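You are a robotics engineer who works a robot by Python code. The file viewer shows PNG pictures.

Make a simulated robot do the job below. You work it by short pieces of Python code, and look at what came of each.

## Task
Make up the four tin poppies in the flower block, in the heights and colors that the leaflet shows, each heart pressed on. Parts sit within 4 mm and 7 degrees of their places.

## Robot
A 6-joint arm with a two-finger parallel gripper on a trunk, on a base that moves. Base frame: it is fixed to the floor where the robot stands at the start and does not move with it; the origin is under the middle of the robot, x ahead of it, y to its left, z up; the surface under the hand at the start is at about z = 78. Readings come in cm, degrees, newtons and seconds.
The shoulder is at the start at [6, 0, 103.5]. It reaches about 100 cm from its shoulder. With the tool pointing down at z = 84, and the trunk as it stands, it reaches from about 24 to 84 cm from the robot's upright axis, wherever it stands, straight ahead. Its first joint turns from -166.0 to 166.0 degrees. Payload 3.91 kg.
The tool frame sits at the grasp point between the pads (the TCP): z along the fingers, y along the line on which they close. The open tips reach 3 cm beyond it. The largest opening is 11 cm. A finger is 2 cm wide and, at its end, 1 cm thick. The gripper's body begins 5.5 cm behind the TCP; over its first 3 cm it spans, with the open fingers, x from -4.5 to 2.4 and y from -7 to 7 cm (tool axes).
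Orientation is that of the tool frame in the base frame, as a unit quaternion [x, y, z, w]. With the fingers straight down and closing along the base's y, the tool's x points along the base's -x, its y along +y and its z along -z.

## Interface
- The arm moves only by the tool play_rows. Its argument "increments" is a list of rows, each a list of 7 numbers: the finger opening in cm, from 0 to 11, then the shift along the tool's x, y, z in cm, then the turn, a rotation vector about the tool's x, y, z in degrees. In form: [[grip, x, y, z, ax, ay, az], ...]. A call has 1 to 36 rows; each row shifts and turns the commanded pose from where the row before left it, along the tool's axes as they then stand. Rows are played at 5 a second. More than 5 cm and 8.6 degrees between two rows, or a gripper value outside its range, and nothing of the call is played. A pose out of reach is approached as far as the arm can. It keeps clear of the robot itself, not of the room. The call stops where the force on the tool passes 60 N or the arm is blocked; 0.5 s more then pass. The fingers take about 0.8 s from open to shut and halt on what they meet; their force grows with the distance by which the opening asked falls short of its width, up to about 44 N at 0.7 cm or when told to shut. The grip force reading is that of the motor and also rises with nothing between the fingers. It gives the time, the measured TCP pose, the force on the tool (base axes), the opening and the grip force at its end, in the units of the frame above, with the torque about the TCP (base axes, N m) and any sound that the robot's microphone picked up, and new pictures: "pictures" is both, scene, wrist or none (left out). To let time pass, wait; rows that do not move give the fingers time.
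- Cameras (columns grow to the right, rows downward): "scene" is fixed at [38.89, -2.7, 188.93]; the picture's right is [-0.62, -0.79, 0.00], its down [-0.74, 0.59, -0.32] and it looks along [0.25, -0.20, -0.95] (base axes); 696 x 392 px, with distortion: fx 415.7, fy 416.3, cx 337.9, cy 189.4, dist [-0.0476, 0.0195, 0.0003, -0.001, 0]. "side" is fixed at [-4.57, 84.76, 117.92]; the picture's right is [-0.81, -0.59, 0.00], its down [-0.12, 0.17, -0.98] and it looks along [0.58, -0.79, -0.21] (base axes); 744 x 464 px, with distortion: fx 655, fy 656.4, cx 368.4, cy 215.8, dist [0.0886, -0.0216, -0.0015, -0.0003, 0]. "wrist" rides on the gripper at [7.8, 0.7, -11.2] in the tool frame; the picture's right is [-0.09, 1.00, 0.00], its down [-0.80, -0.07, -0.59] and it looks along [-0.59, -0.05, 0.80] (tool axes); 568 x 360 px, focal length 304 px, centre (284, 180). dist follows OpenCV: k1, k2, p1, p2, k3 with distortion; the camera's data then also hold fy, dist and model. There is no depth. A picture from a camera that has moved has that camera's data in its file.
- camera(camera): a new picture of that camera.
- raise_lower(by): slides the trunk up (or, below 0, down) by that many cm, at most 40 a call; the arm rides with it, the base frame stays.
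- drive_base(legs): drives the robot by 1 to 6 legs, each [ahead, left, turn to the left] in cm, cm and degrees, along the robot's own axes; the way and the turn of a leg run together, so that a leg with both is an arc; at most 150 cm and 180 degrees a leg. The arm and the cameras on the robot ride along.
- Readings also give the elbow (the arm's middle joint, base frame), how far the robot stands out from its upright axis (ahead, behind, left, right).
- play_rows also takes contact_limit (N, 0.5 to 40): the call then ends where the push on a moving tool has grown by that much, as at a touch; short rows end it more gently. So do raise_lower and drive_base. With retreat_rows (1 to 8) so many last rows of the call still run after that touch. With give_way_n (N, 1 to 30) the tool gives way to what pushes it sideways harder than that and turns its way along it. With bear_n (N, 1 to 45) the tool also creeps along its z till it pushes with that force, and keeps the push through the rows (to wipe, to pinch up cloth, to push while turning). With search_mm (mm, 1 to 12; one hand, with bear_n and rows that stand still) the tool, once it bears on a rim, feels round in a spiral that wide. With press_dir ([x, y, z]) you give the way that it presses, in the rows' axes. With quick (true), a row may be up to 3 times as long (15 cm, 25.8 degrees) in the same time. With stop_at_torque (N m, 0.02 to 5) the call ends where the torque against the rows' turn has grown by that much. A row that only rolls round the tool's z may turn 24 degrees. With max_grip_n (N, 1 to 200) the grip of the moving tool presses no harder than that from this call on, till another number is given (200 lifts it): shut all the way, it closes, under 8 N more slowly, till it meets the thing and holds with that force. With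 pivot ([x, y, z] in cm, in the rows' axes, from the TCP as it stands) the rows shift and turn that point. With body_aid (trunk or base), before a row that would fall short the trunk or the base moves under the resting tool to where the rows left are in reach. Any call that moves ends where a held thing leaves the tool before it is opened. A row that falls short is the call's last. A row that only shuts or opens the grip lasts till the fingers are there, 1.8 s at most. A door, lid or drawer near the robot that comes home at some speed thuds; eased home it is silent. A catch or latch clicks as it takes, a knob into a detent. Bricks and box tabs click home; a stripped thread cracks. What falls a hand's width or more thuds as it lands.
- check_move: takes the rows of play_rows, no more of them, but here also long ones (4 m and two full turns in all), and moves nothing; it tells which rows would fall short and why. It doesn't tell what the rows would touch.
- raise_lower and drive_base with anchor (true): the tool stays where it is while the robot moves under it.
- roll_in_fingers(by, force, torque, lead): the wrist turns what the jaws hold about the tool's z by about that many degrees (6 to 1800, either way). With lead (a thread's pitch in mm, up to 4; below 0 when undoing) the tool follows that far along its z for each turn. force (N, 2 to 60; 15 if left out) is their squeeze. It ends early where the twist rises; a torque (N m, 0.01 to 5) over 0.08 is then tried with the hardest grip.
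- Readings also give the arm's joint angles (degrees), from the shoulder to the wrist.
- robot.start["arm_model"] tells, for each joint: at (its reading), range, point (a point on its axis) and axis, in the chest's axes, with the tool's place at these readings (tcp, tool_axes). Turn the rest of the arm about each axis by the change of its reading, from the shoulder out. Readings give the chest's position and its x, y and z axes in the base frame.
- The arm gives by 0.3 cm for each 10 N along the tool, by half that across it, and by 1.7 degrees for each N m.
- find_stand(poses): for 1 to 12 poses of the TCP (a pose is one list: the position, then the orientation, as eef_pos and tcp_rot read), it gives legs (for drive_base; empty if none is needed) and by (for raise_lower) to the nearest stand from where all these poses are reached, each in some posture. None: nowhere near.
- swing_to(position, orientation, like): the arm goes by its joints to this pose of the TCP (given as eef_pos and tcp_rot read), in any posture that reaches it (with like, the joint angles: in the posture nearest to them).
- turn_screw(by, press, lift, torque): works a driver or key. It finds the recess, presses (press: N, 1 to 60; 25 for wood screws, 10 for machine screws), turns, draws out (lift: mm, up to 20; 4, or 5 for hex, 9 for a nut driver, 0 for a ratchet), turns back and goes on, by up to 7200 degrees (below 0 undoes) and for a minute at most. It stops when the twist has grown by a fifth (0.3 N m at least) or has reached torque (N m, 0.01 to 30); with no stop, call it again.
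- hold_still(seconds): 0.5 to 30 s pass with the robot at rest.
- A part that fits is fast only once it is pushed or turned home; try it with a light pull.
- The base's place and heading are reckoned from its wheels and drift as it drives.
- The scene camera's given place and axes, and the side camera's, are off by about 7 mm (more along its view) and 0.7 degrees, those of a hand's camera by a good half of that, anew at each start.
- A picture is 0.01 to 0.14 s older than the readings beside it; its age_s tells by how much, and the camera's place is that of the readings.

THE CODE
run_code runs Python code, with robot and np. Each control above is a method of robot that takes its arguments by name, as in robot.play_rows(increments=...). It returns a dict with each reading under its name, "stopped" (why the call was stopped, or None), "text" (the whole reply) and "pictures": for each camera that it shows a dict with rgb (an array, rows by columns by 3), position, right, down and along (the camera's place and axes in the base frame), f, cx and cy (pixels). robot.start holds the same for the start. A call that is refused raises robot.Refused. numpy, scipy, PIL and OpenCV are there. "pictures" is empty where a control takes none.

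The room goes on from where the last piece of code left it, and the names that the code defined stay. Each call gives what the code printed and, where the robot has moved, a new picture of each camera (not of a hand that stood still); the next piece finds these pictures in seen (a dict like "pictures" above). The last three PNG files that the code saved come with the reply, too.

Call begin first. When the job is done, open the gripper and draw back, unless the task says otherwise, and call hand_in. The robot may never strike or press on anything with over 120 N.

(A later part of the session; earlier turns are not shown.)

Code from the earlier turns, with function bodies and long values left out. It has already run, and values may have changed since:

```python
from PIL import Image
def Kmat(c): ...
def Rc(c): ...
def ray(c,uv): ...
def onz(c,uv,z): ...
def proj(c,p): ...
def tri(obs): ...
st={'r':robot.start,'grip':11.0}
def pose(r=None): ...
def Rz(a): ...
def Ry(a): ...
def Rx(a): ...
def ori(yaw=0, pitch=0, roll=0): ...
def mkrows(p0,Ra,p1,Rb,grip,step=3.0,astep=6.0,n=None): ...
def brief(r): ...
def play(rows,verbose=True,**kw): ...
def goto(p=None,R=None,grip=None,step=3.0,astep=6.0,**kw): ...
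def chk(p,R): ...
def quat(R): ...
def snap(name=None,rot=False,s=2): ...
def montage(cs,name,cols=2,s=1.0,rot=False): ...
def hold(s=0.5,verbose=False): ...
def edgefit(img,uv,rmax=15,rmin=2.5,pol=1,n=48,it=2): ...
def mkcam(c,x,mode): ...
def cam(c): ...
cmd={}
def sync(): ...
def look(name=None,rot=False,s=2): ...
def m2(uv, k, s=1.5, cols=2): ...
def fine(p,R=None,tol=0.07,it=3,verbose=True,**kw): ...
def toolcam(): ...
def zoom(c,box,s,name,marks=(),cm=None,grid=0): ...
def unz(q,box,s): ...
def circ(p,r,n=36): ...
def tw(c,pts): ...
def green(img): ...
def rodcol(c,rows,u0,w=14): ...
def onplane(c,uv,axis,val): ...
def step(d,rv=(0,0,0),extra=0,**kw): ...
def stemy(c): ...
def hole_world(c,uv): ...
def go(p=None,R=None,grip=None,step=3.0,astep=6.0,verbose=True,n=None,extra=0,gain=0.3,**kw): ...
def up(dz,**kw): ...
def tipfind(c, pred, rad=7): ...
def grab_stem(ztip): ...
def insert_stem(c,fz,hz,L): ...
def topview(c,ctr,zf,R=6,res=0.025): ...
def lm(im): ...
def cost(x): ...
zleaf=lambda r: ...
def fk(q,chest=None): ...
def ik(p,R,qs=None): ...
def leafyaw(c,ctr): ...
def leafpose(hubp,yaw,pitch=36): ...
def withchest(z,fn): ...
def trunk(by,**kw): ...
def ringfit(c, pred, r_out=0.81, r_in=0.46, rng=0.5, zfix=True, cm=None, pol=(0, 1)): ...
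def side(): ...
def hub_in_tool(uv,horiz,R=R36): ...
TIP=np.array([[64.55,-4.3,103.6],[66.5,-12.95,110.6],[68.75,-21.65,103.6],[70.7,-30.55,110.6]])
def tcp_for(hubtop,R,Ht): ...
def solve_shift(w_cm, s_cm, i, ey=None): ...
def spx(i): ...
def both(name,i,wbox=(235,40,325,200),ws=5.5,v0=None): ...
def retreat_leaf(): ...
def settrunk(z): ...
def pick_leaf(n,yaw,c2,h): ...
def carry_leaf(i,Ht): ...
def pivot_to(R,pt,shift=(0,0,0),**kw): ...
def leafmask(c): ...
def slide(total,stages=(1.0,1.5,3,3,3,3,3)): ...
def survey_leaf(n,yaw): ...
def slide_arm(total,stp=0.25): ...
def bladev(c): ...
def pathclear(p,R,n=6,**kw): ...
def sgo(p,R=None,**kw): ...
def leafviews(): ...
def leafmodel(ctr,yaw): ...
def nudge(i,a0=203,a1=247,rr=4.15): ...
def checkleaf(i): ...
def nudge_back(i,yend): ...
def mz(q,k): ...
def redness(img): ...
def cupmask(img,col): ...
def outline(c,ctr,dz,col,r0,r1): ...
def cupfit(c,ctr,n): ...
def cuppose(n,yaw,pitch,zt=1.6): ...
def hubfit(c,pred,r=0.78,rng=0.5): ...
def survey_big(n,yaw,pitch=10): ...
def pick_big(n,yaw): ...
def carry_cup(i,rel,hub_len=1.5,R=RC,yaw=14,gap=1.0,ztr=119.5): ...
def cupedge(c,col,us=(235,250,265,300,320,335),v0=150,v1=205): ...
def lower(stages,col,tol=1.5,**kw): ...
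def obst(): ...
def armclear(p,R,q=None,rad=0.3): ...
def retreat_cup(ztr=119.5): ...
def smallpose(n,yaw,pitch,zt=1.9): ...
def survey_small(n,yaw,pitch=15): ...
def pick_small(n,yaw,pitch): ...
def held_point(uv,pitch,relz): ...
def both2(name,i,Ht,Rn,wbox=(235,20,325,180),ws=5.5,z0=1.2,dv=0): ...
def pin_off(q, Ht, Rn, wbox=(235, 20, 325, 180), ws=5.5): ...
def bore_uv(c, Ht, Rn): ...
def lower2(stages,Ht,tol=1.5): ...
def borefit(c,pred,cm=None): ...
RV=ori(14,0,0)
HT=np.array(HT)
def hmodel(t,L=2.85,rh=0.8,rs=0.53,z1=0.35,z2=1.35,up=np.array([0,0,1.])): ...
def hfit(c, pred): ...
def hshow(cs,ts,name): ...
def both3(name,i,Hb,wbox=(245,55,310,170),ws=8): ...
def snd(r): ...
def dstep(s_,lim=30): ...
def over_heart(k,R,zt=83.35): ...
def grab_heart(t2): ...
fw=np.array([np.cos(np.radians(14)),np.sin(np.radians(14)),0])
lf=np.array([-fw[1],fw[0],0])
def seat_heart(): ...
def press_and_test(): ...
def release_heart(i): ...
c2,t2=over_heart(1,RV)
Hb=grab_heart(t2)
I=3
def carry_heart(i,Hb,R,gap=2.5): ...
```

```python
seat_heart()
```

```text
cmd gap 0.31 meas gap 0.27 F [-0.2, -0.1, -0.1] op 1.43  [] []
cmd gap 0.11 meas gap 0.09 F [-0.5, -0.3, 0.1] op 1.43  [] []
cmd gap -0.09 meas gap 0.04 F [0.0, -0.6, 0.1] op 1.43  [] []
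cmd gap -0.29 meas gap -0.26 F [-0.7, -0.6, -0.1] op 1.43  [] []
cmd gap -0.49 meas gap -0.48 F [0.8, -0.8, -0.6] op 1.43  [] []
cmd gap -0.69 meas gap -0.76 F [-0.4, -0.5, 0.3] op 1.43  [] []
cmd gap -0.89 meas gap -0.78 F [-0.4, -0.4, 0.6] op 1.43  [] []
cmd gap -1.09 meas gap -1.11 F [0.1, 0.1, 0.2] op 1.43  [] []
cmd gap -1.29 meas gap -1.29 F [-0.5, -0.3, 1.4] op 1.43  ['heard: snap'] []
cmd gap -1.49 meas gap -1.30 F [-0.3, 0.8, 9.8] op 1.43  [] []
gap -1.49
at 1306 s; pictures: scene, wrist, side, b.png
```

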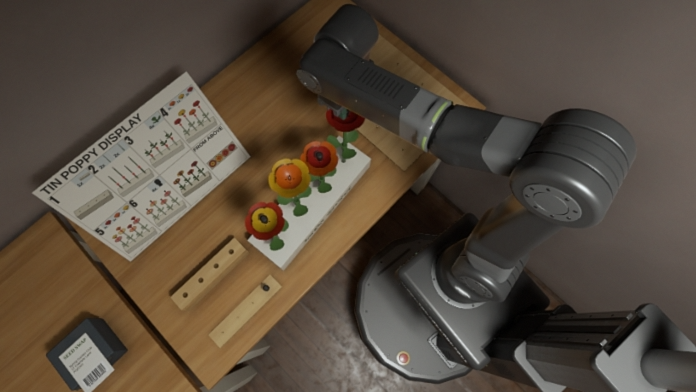

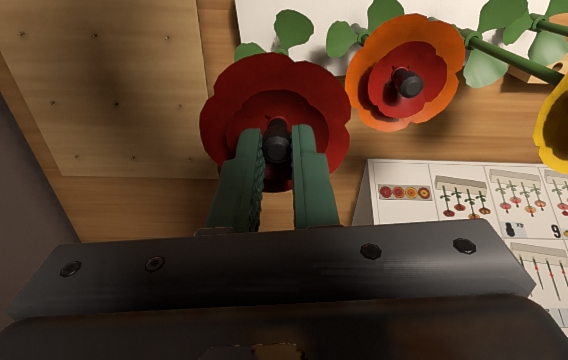

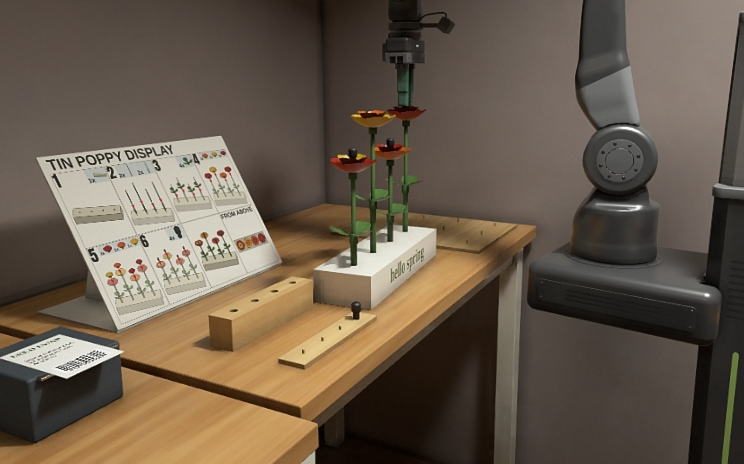

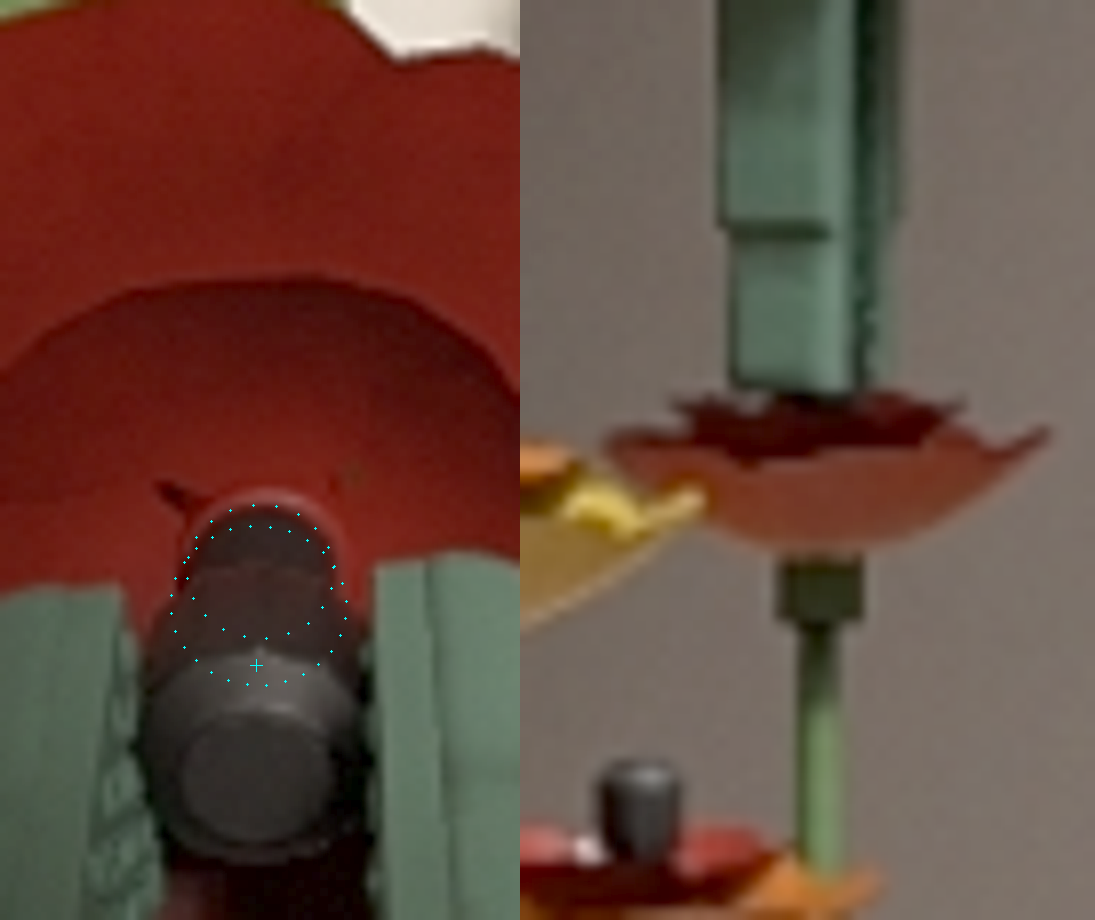

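```python
def press_and_test():
    for n in range(5):
        if st['r']['force'][2]>10.5: break
        F=dstep(0.08,15)
    c0,d0=both3('a.png',I,Hb)
    dstep(-0.4,6); dstep(-0.3,6)
    c1,d1=both3('b.png',I,Hb)
    for n in range(7):
        F=dstep(0.13,8)
        if F[2]>2.5: break
    c2,d2=both3('c.png',I,Hb)
    ims=[np.array(Image.open(n))[:,520:] for n in ('a.png','b.png','c.png')]
    import os
    for n in ('a.png','b.png','c.png'): os.remove(n)
    Image.fromarray(np.hstack(ims)).save('d.png')
press_and_test()
```

```text
cmd gap -1.57 meas gap -1.30 F [-0.2, 1.0, 7.7] op 1.43  [] []
cmd gap -1.65 meas gap -1.30 F [-0.1, 0.8, 10.7] op 1.43  [] []
gap -1.65
cmd gap -1.25 meas gap -1.29 F [0.4, -0.2, 1.4] op 1.43  [] []
cmd gap -0.95 meas gap -0.96 F [0.5, 0.4, -0.7] op 1.43  [] []
gap -0.95
cmd gap -1.08 meas gap -1.07 F [0.2, 0.2, -0.4] op 1.43  [] []
cmd gap -1.21 meas gap -1.11 F [-0.2, -0.9, 0.9] op 1.43  [] []
cmd gap -1.34 meas gap -1.14 F [-0.3, -0.6, 3.7] op 1.43  [] []
gap -1.34
at 1316 s; pictures: scene, wrist, side, d.png
```

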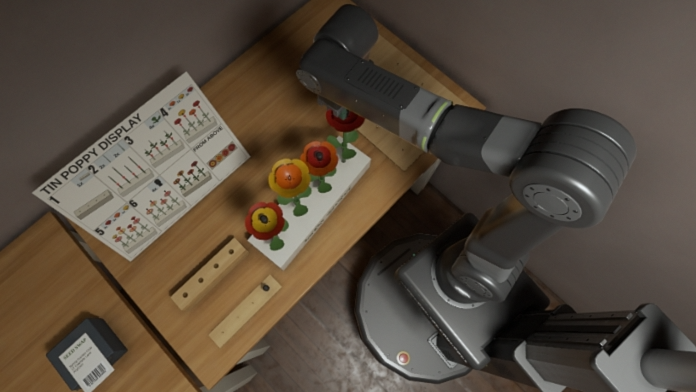

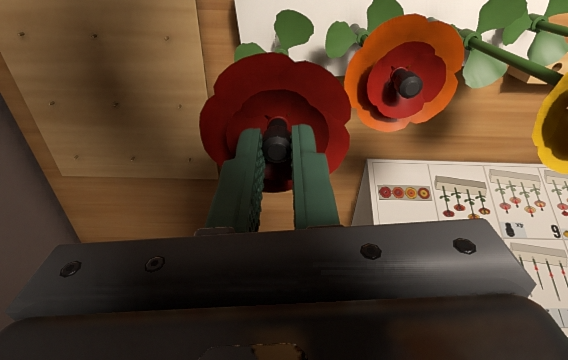

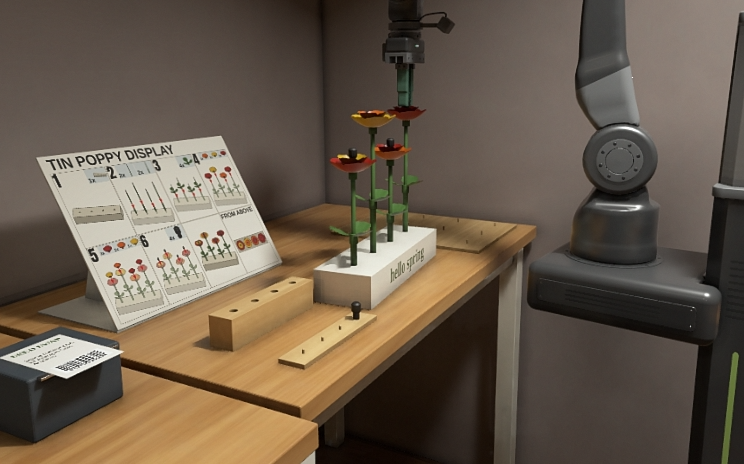

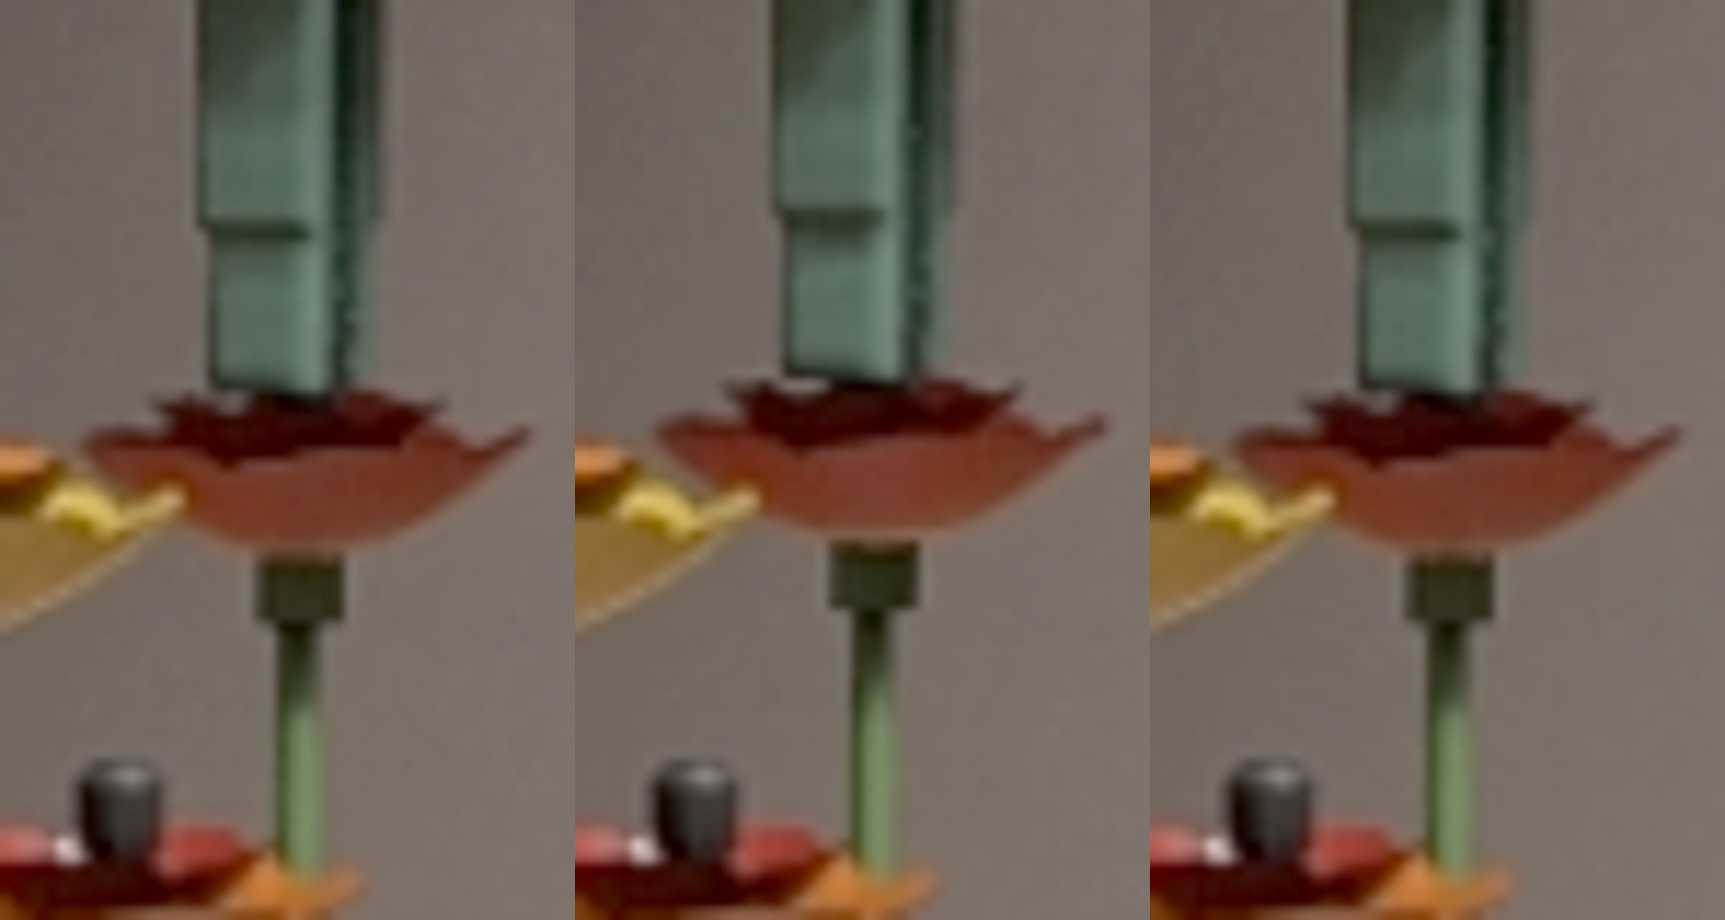

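```python
release_heart(3); trunk(3)
RL=ori(-48,0,0)
sgo([55,12,119.8],RV,grip=3.0); sgo([54,12,112],RL); trunk(-3)
print(pathclear([54,9,97],RL)); sgo([54,9,97],RL)
print(pathclear([56.5,6.5,88],RL)); sgo([56.0,7,89],RL)
t=HT[0]+[0.2,0,0]; print(pathclear([*t[:2],86.5],RL))
```

```text
cmd gap -1.20 meas gap -1.21 F [0.4, 0.6, 1.2] op 1.43  [] []
t1319 p [ 71.05 -30.33 113.75] err [0.12 0.14 0.01] [ 0.    0.   -0.11] F [0.  0.4 0.6] op 2.02 0.0  
gap -1.2
t1321 p [ 70.99 -30.54 116.68] err [ 0.06 -0.07 -0.06] [-0.01  0.11  0.02] F [ 0.3  0.5 -0.4] op 2.02 0.0  
gap 1.78
trunk 3 p [ 70.98 -30.47 119.68] err [ 0.03  0.02 -0.04] F [0.3, -0.5, -0.1] chest [23.09, -35.35, 105.52] 
t1327 p [ 54.87  11.98 119.63] err [-0.13 -0.02 -0.17] [-0.01  0.11  0.02] F [ 0.3  0.3 -1. ] op 3.05 0.1  
t1330 p [ 53.9   12.02 111.95] err [-0.1   0.02 -0.05] [-0.05 -0.1   0.2 ] F [ 0.5  0.9 -1.1] op 3.05 0.0  
trunk -3 p [ 53.96  11.95 108.95] err [-0.01 -0.06 -0.03] F [0.2, -0.3, 0.1] chest [23.05, -35.17, 102.9] 
{'fore': 18.4, 'wr': 14.1, 'w2': 10.1, 'body': 8.0, 'back': 7.9, 'cam': 15.9}
t1332 p [54.08  8.9  97.26] err [ 0.08 -0.1   0.26] [-0.05 -0.1   0.35] F [ 0.3 -0.5 -0.9] op 3.05 0.1  
{'fore': 11.0, 'wr': 5.6, 'w2': 4.6, 'body': 4.7, 'back': 4.1, 'cam': 12.0}
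t1333 p [55.84  7.04 88.86] err [-0.16  0.04 -0.14] [ 0.04  0.36 -0.16] F [0.1 0.3 0.5] op 3.05 0.0  
{'fore': 9.3, 'wr': 3.6, 'w2': 3.1, 'body': 2.9, 'back': 3.5, 'cam': 10.6}
at 1333 s; pictures: scene, wrist, side, a.png, b.png
```

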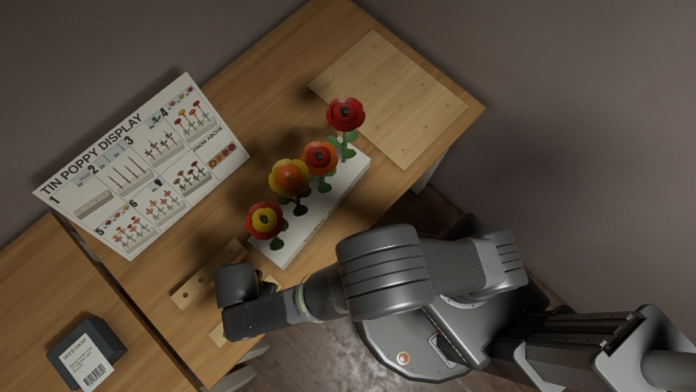

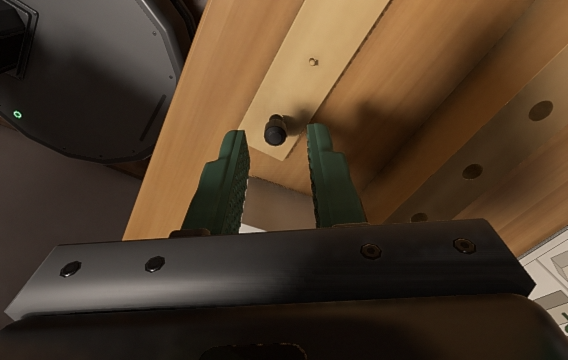

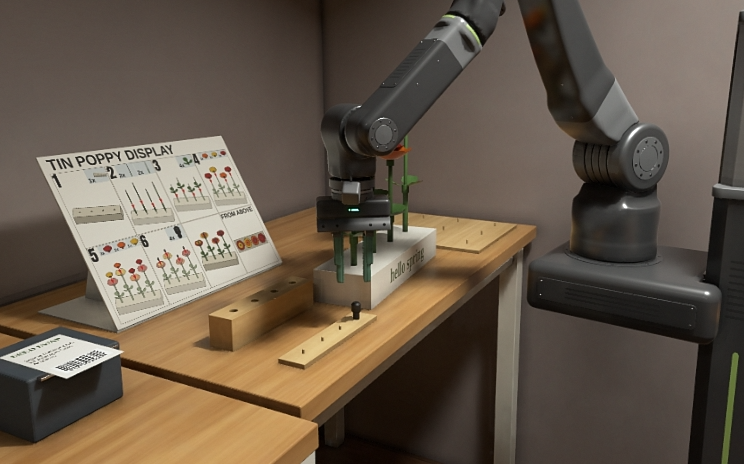

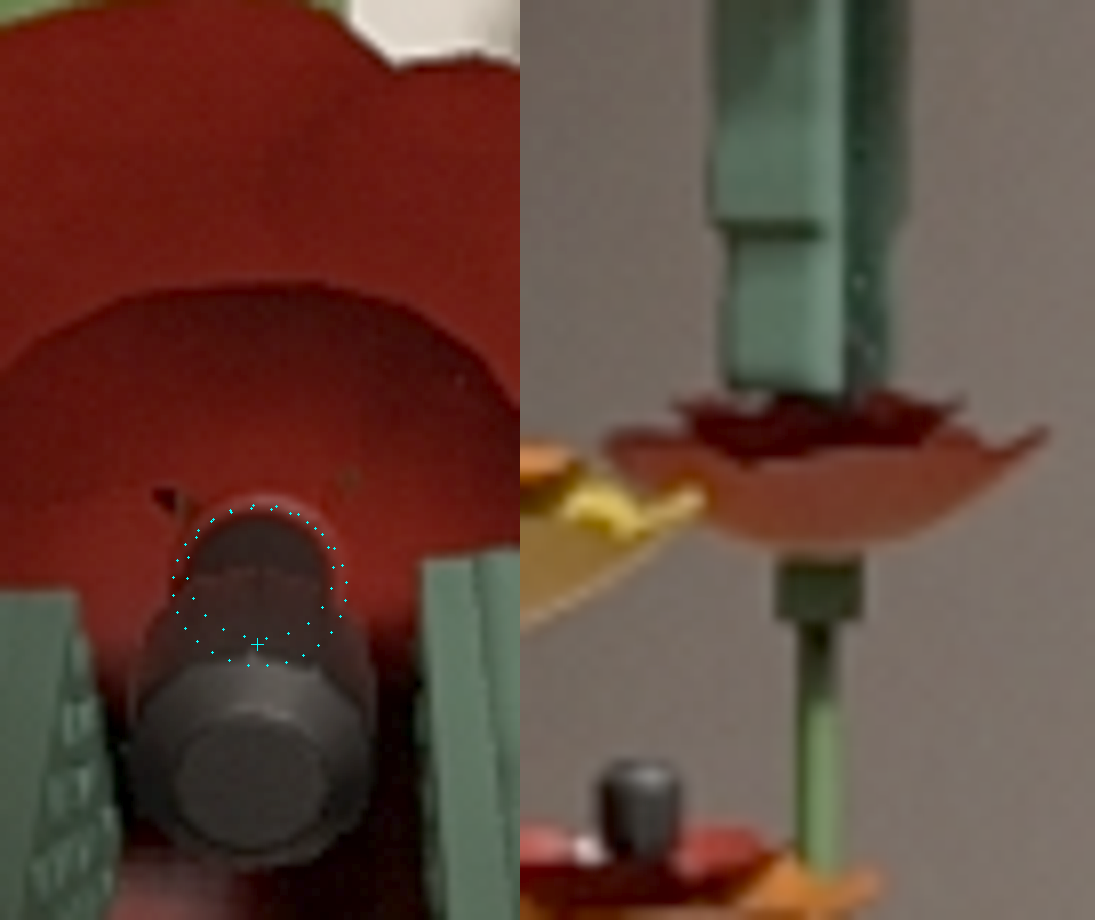

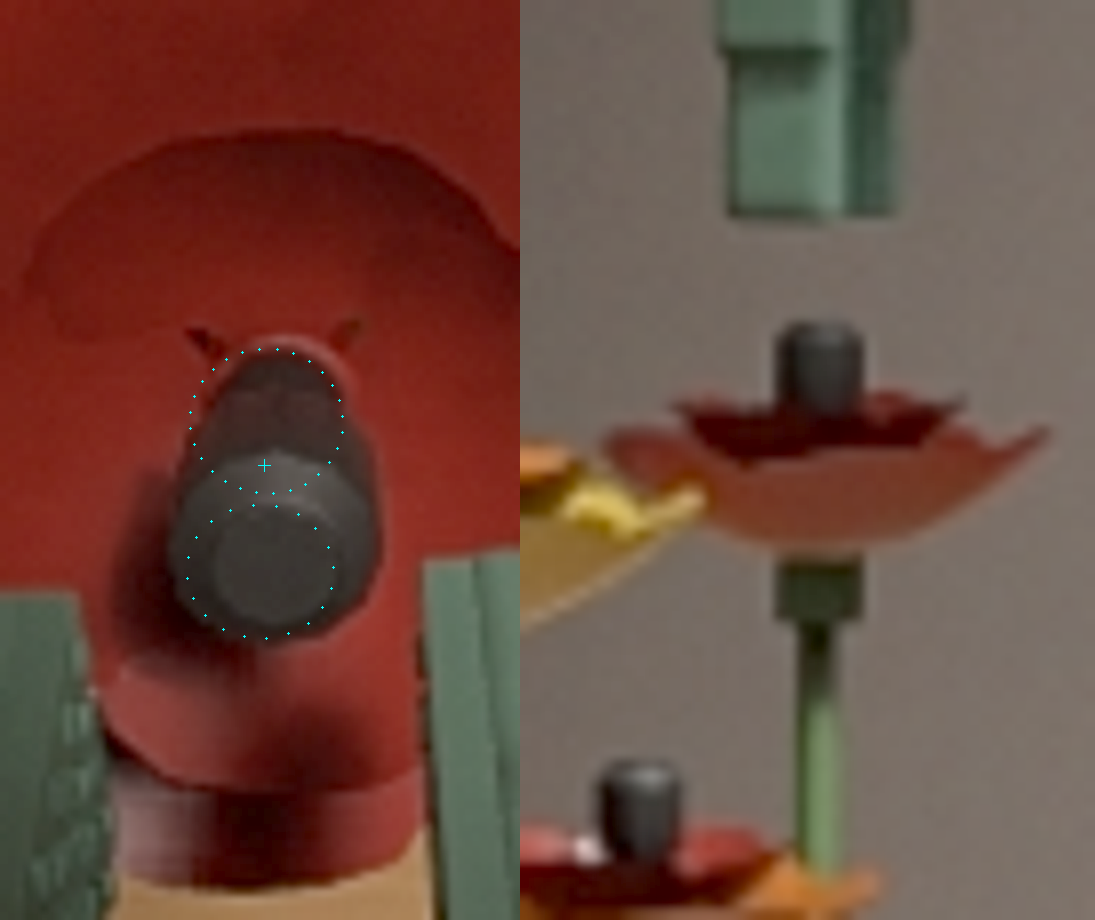

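```python
sgo([*t[:2],85.3],RL,step=1.5,contact_limit=4)
c=look(); t,s_=hfit(c,t.copy()); print(t,s_,(t-c['tp'])@c['tR'])
dd=t-c['tp']; step([dd[0],dd[1],0]); c1=look(); t1,_=hfit(c1,t.copy()); q=(t1-c1['tp'])@c1['tR']; print(q)
assert np.abs(q[:2]).max()<0.25
go(cmd['p']+[0,0,83.33-cmd['p'][2]],step=0.7,contact_limit=3,extra=1)
c2=look(); t2,_=hfit(c2,t1.copy()); print(t2,(t2-c2['tp'])@c2['tR']); hshow([c1,c2],[t1,t2],'a.png')
```

```text
t1335 p [57.11  5.16 85.29] err [ 0.01 -0.   -0.01] [ 0.04  0.36 -0.16] F [0.4 0.3 0.5] op 3.05 0.1  
[56.92  5.12 81.58] 1.0199533 [ 0.07 -0.14  3.73]
[0.02 0.02 3.72]
t1338 p [56.99  5.06 83.26] err [ 0.06 -0.07 -0.07] [ 0.04  0.36 -0.16] F [ 1.1 -0.6  0. ] op 3.05 0.1  
[56.79  5.01 81.58] [ 0.09 -0.17  1.68]
at 1339 s; pictures: scene, wrist, side, a.png
```

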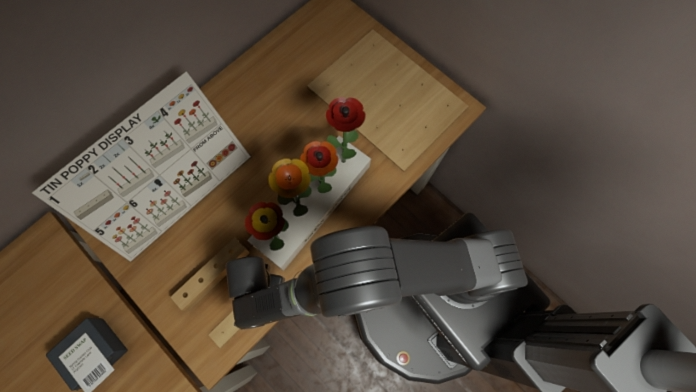

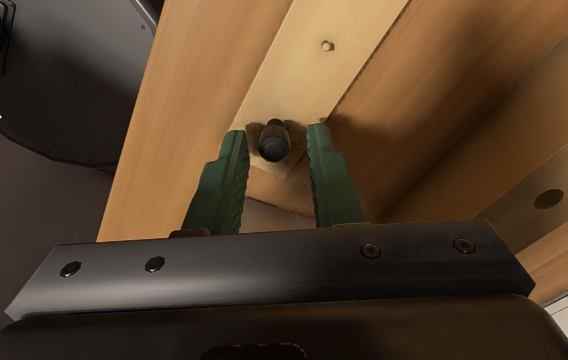

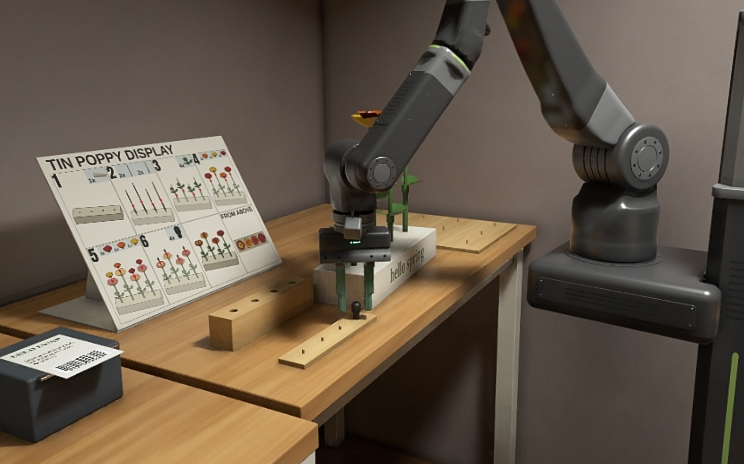

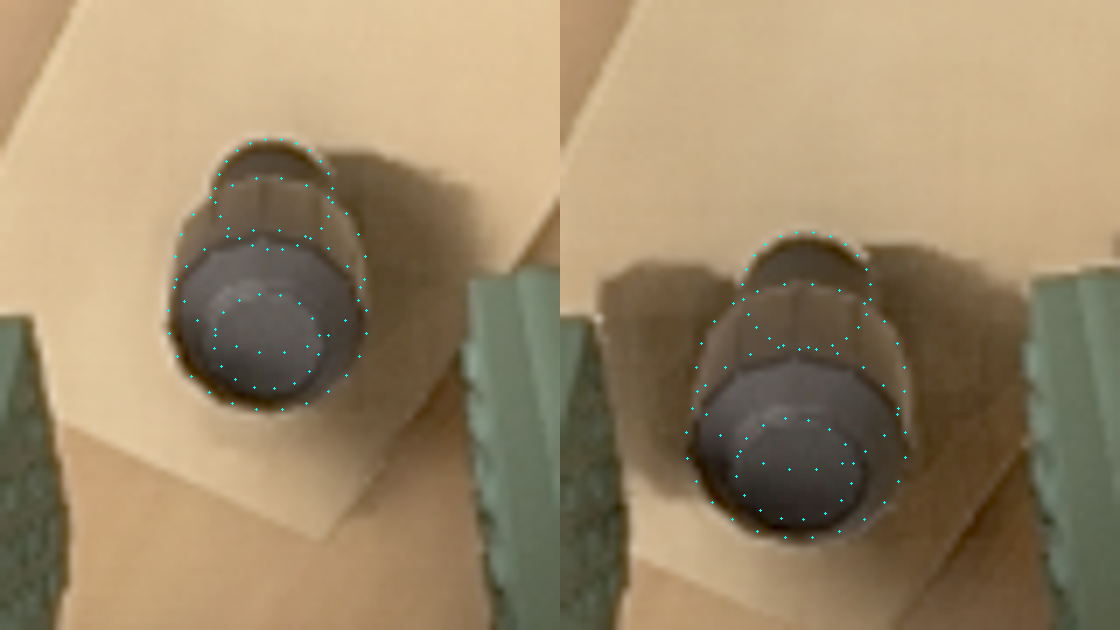

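```python
step(cmd['R']@np.array([0.03,-0.13,0])); c2=look(); t2,_=hfit(c2,t2.copy()); print((t2-c2['tp'])@c2['tR'])
Hb=grab_heart(t2); Hb[1]=-0.03; print(Hb); I=1
sgo([56,7,90]); sgo([54,10,98]); sgo([54,12,108]); trunk(3.5); sgo([54,12,119.5],RV)
carry_heart(1,Hb,RV); c,d=both3('b.png',1,Hb)
```

```text
[-0.03  0.06  1.79]
t1342 p [56.76  5.06 83.41] err [-0.06 -0.    0.08] [ 0.2   0.16 -0.16] F [ 1.1  0.2 -0.3] op 1.47 11.6  
[-0.02 -0.03  1.83]
t1344 p [56.88  5.14 84.76] err [ 0.06  0.08 -0.07] [ 0.2   0.16 -0.16] F [-0.6  0.6 -0.3] op 1.47 12.3  
t1345 p [56.77  5.02 87.3 ] err [-0.05 -0.04 -0.03] [ 0.2   0.16 -0.16] F [-0.7  0.4  0.1] op 1.47 11.8  
t1346 p [56.82  5.11 87.26] err [ 0.02  0.06 -0.06] [ 0.14  0.31 -0.16] F [-0.8 -0.3 -0.1] op 1.44 37.6  
[-0.03 -0.03  1.83]
[-0.03 -0.03  4.68]
t1348 p [56.13  7.   89.98] err [ 0.13  0.   -0.02] [-0.06  0.15 -0.16] F [0.2 0.  0.4] op 1.44 37.5  
t1349 p [54.02 10.   97.85] err [ 0.02  0.   -0.15] [-0.01  0.26 -0.16] F [0.6 0.3 0.7] op 1.44 38.0  
t1350 p [ 54.    12.13 107.88] err [ 0.    0.13 -0.12] [-0.01  0.26 -0.16] F [-0.7 -0.1 -0.1] op 1.44 37.7  
trunk 3.5 p [ 53.95  12.3  111.44] err [-0.05  0.26 -0.02] F [0.6, -0.8, -0.6] chest [22.95, -35.25, 105.91] 
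t1354 p [ 54.07  12.09 119.58] err [0.07 0.09 0.08] [0.09 0.24 0.25] F [-0.3  0.2 -1.1] op 1.44 38.6  
t1354 p [ 55.06  12.05 119.41] err [ 0.06  0.05 -0.09] [0.09 0.24 0.14] F [ 0.5 -0.8  0.1] op 1.44 37.5  
t1357 p [ 66.77 -13.14 119.54] err [ 0.17 -0.06  0.04] [0.09 0.24 0.14] F [ 0.6  0.6 -0.7] op 1.44 38.2  
(array([-39.,  19.,   0.,  85.,   0.,  76.,  25.]), np.float64(0.0), {'fore': 18.7, 'wr': 18.3, 'w2': 12.0, 'body': 8.3, 'back': 11.3, 'cam': 12.3})
t1358 p [ 66.7  -13.02 117.5 ] err [0.1  0.06 0.02] [0.09 0.24 0.14] F [ 0.  -0.6  0.3] op 1.44 37.7  
gap 2.51
at 1358 s; pictures: scene, wrist, side, a.png, b.png
```

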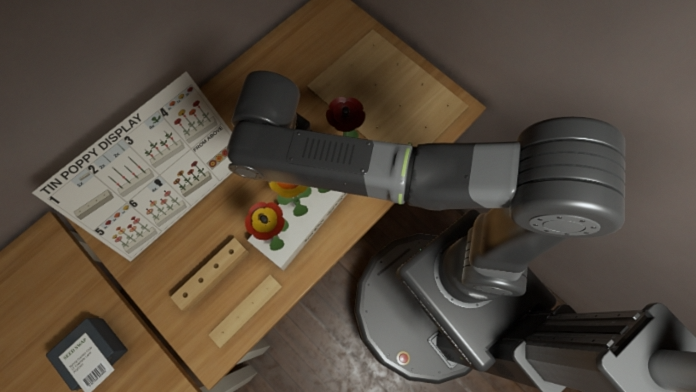

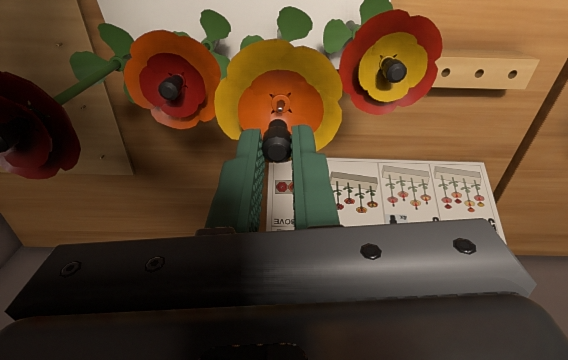

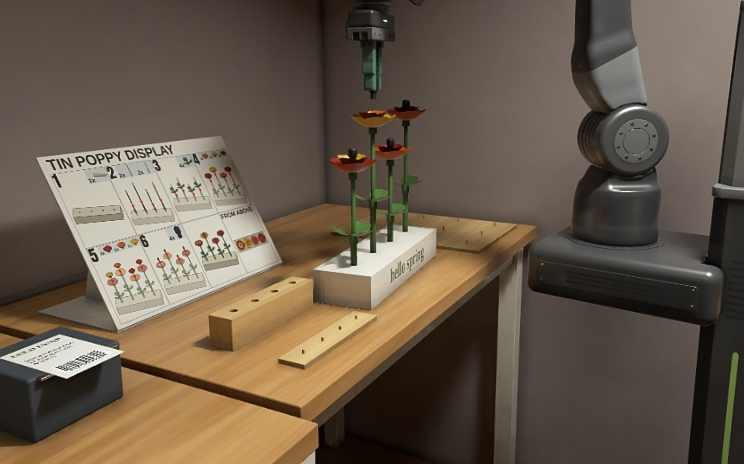

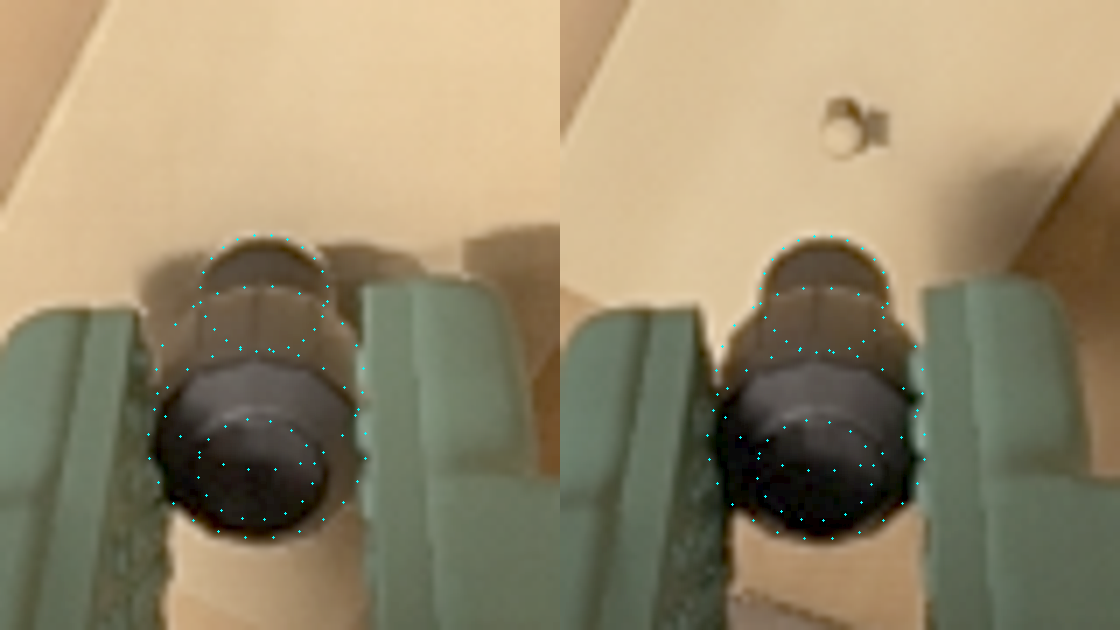

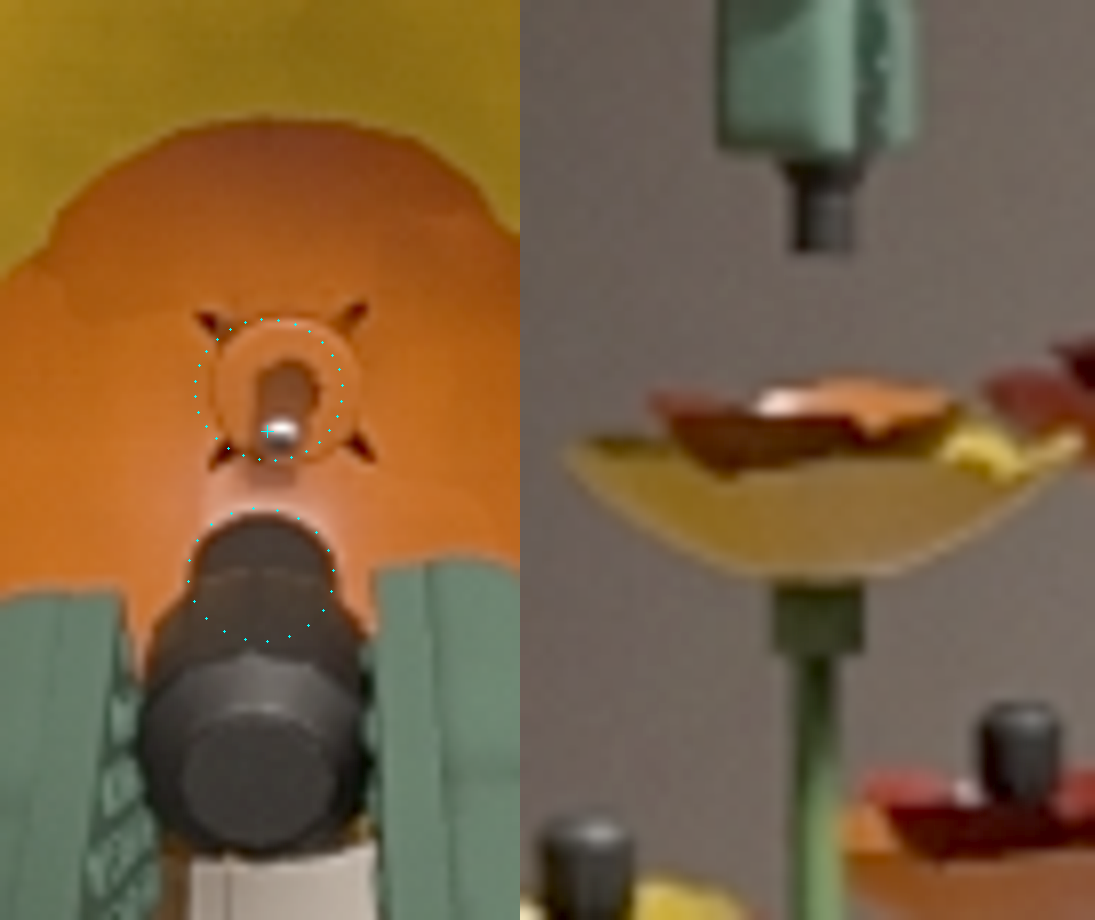

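```python
step(0.03*fw+0.11*lf); trunk(-1.2,contact_limit=3); c,d=both3('a.png',1,Hb)
```

```text
trunk -1.2 p [ 66.76 -12.79 116.21] err [ 0.13  0.16 -0.08] F [0.1, -0.2, -0.3] chest [23.05, -35.3, 105.15] 
gap 1.31
at 1360 s; pictures: scene, wrist, side, a.png
```

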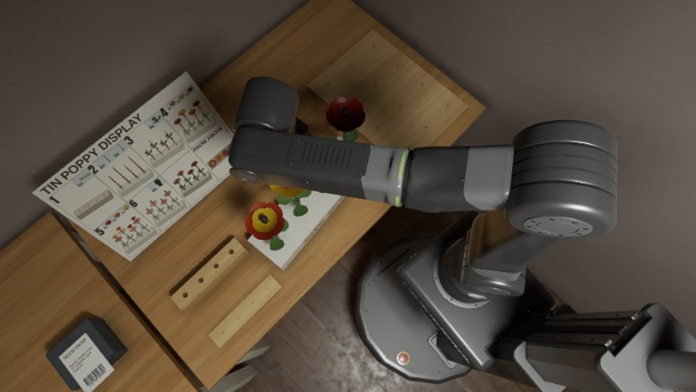

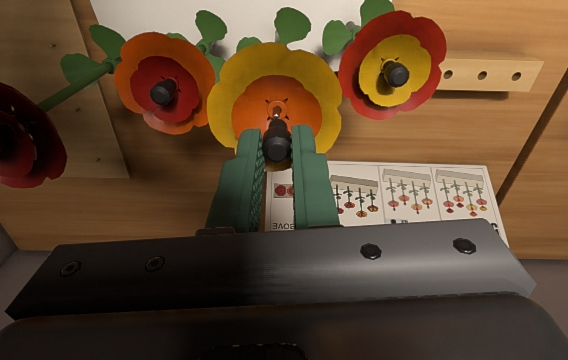

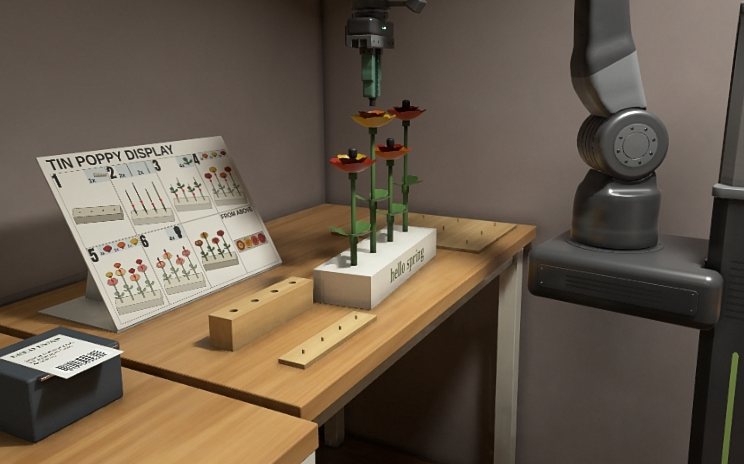

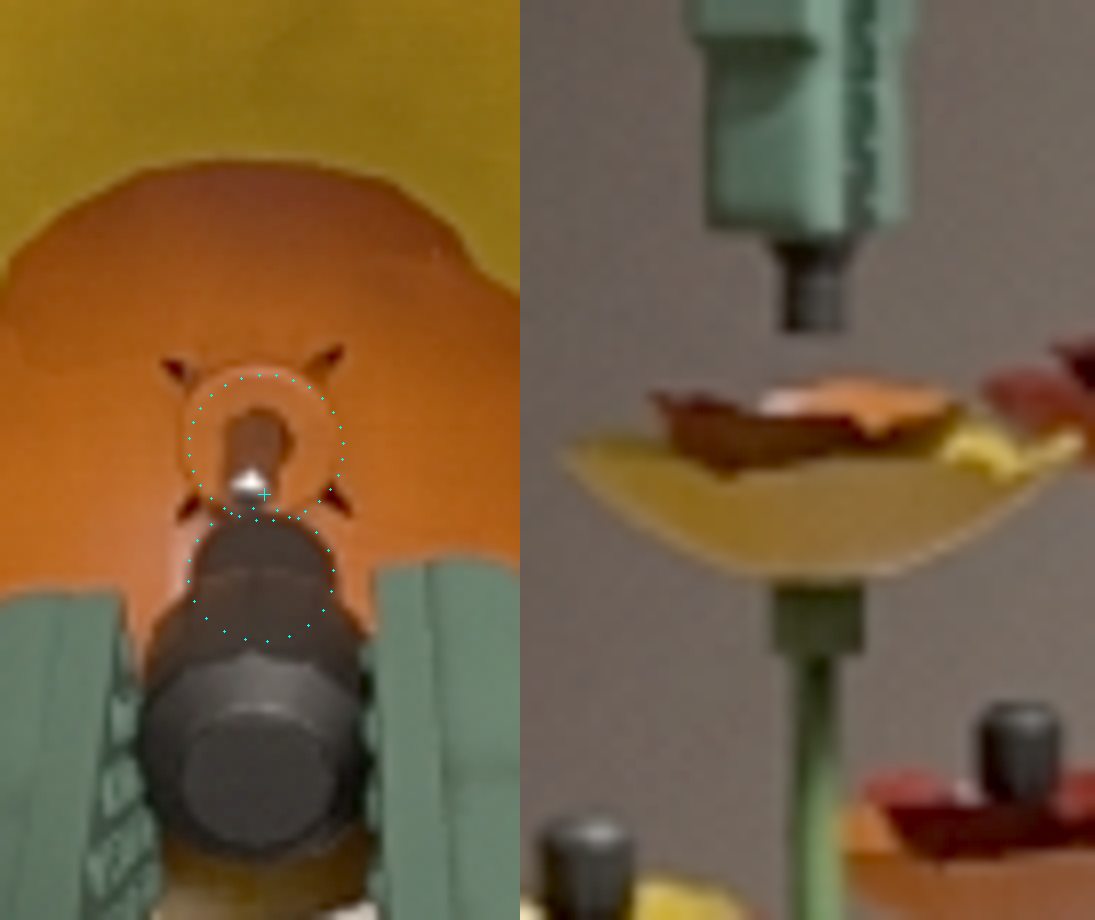

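```python
step(-0.01*fw-0.09*lf); c,d=both3('a.png',1,Hb)
```

```text
gap 1.31
at 1361 s; pictures: scene, wrist, side, a.png
```

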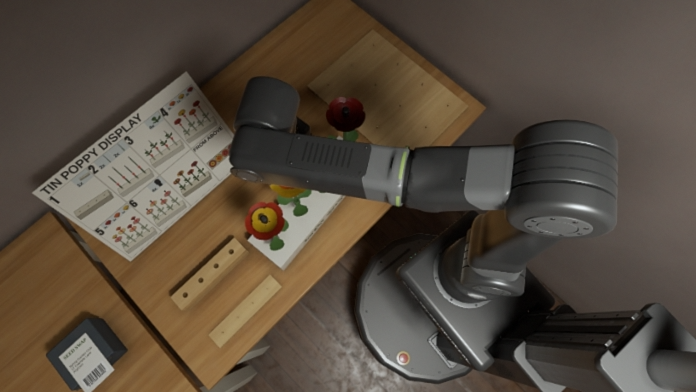

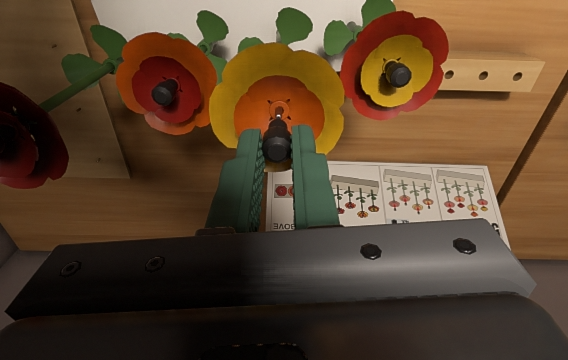

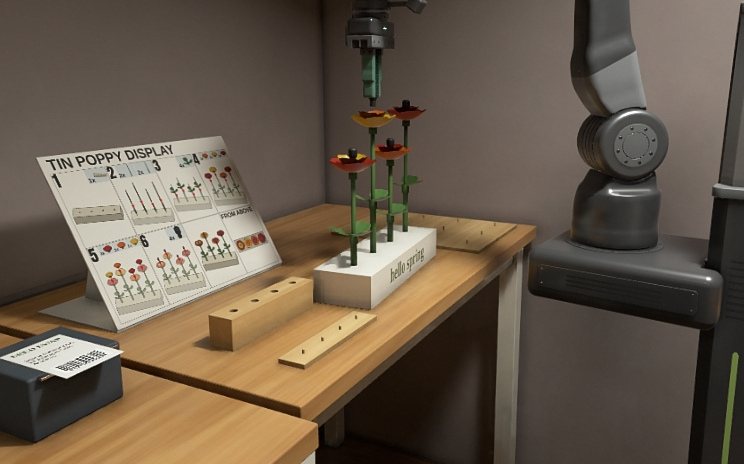

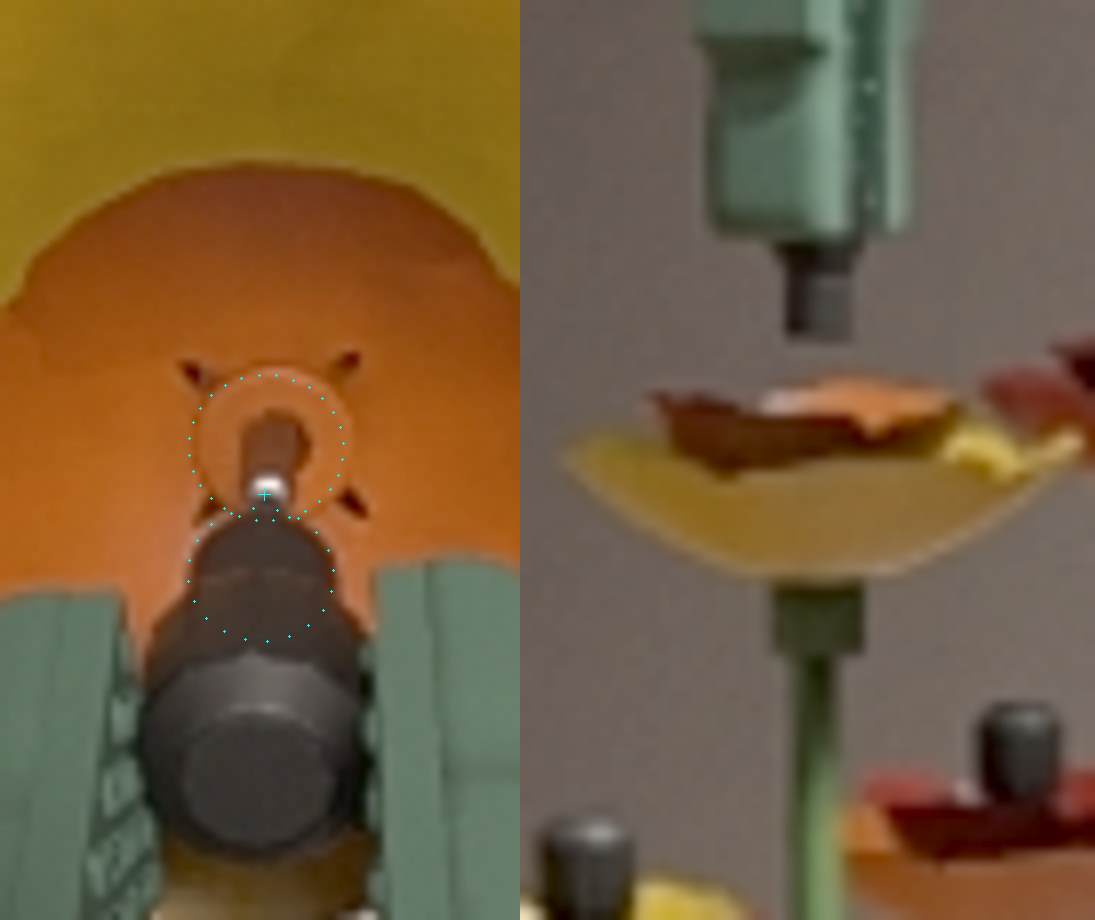

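```python
seat_heart()
```

```text
cmd gap 0.31 meas gap 0.36 F [0.3, -0.3, 0.0] op 1.44  [] []
cmd gap 0.11 meas gap 0.03 F [0.8, 0.5, -0.6] op 1.44  [] []
cmd gap -0.09 meas gap -0.15 F [0.1, 0.1, -0.4] op 1.44  [] []
cmd gap -0.29 meas gap -0.28 F [0.3, 0.2, 0.3] op 1.44  [] []
cmd gap -0.49 meas gap -0.55 F [0.2, -0.7, -0.6] op 1.44  [] []
cmd gap -0.69 meas gap -0.74 F [0.1, 0.0, 0.1] op 1.44  [] []
cmd gap -0.89 meas gap -1.07 F [0.5, -0.4, -0.7] op 1.44  [] []
cmd gap -1.09 meas gap -1.17 F [-1.8, 0.9, -0.2] op 1.44  [] []
cmd gap -1.29 meas gap -1.16 F [-0.9, 0.1, 2.5] op 1.44  ['heard: snap'] []
cmd gap -1.49 meas gap -1.17 F [0.0, -0.5, 9.1] op 1.44  [] []
gap -1.49
at 1375 s; pictures: scene, wrist, side, b.png
```

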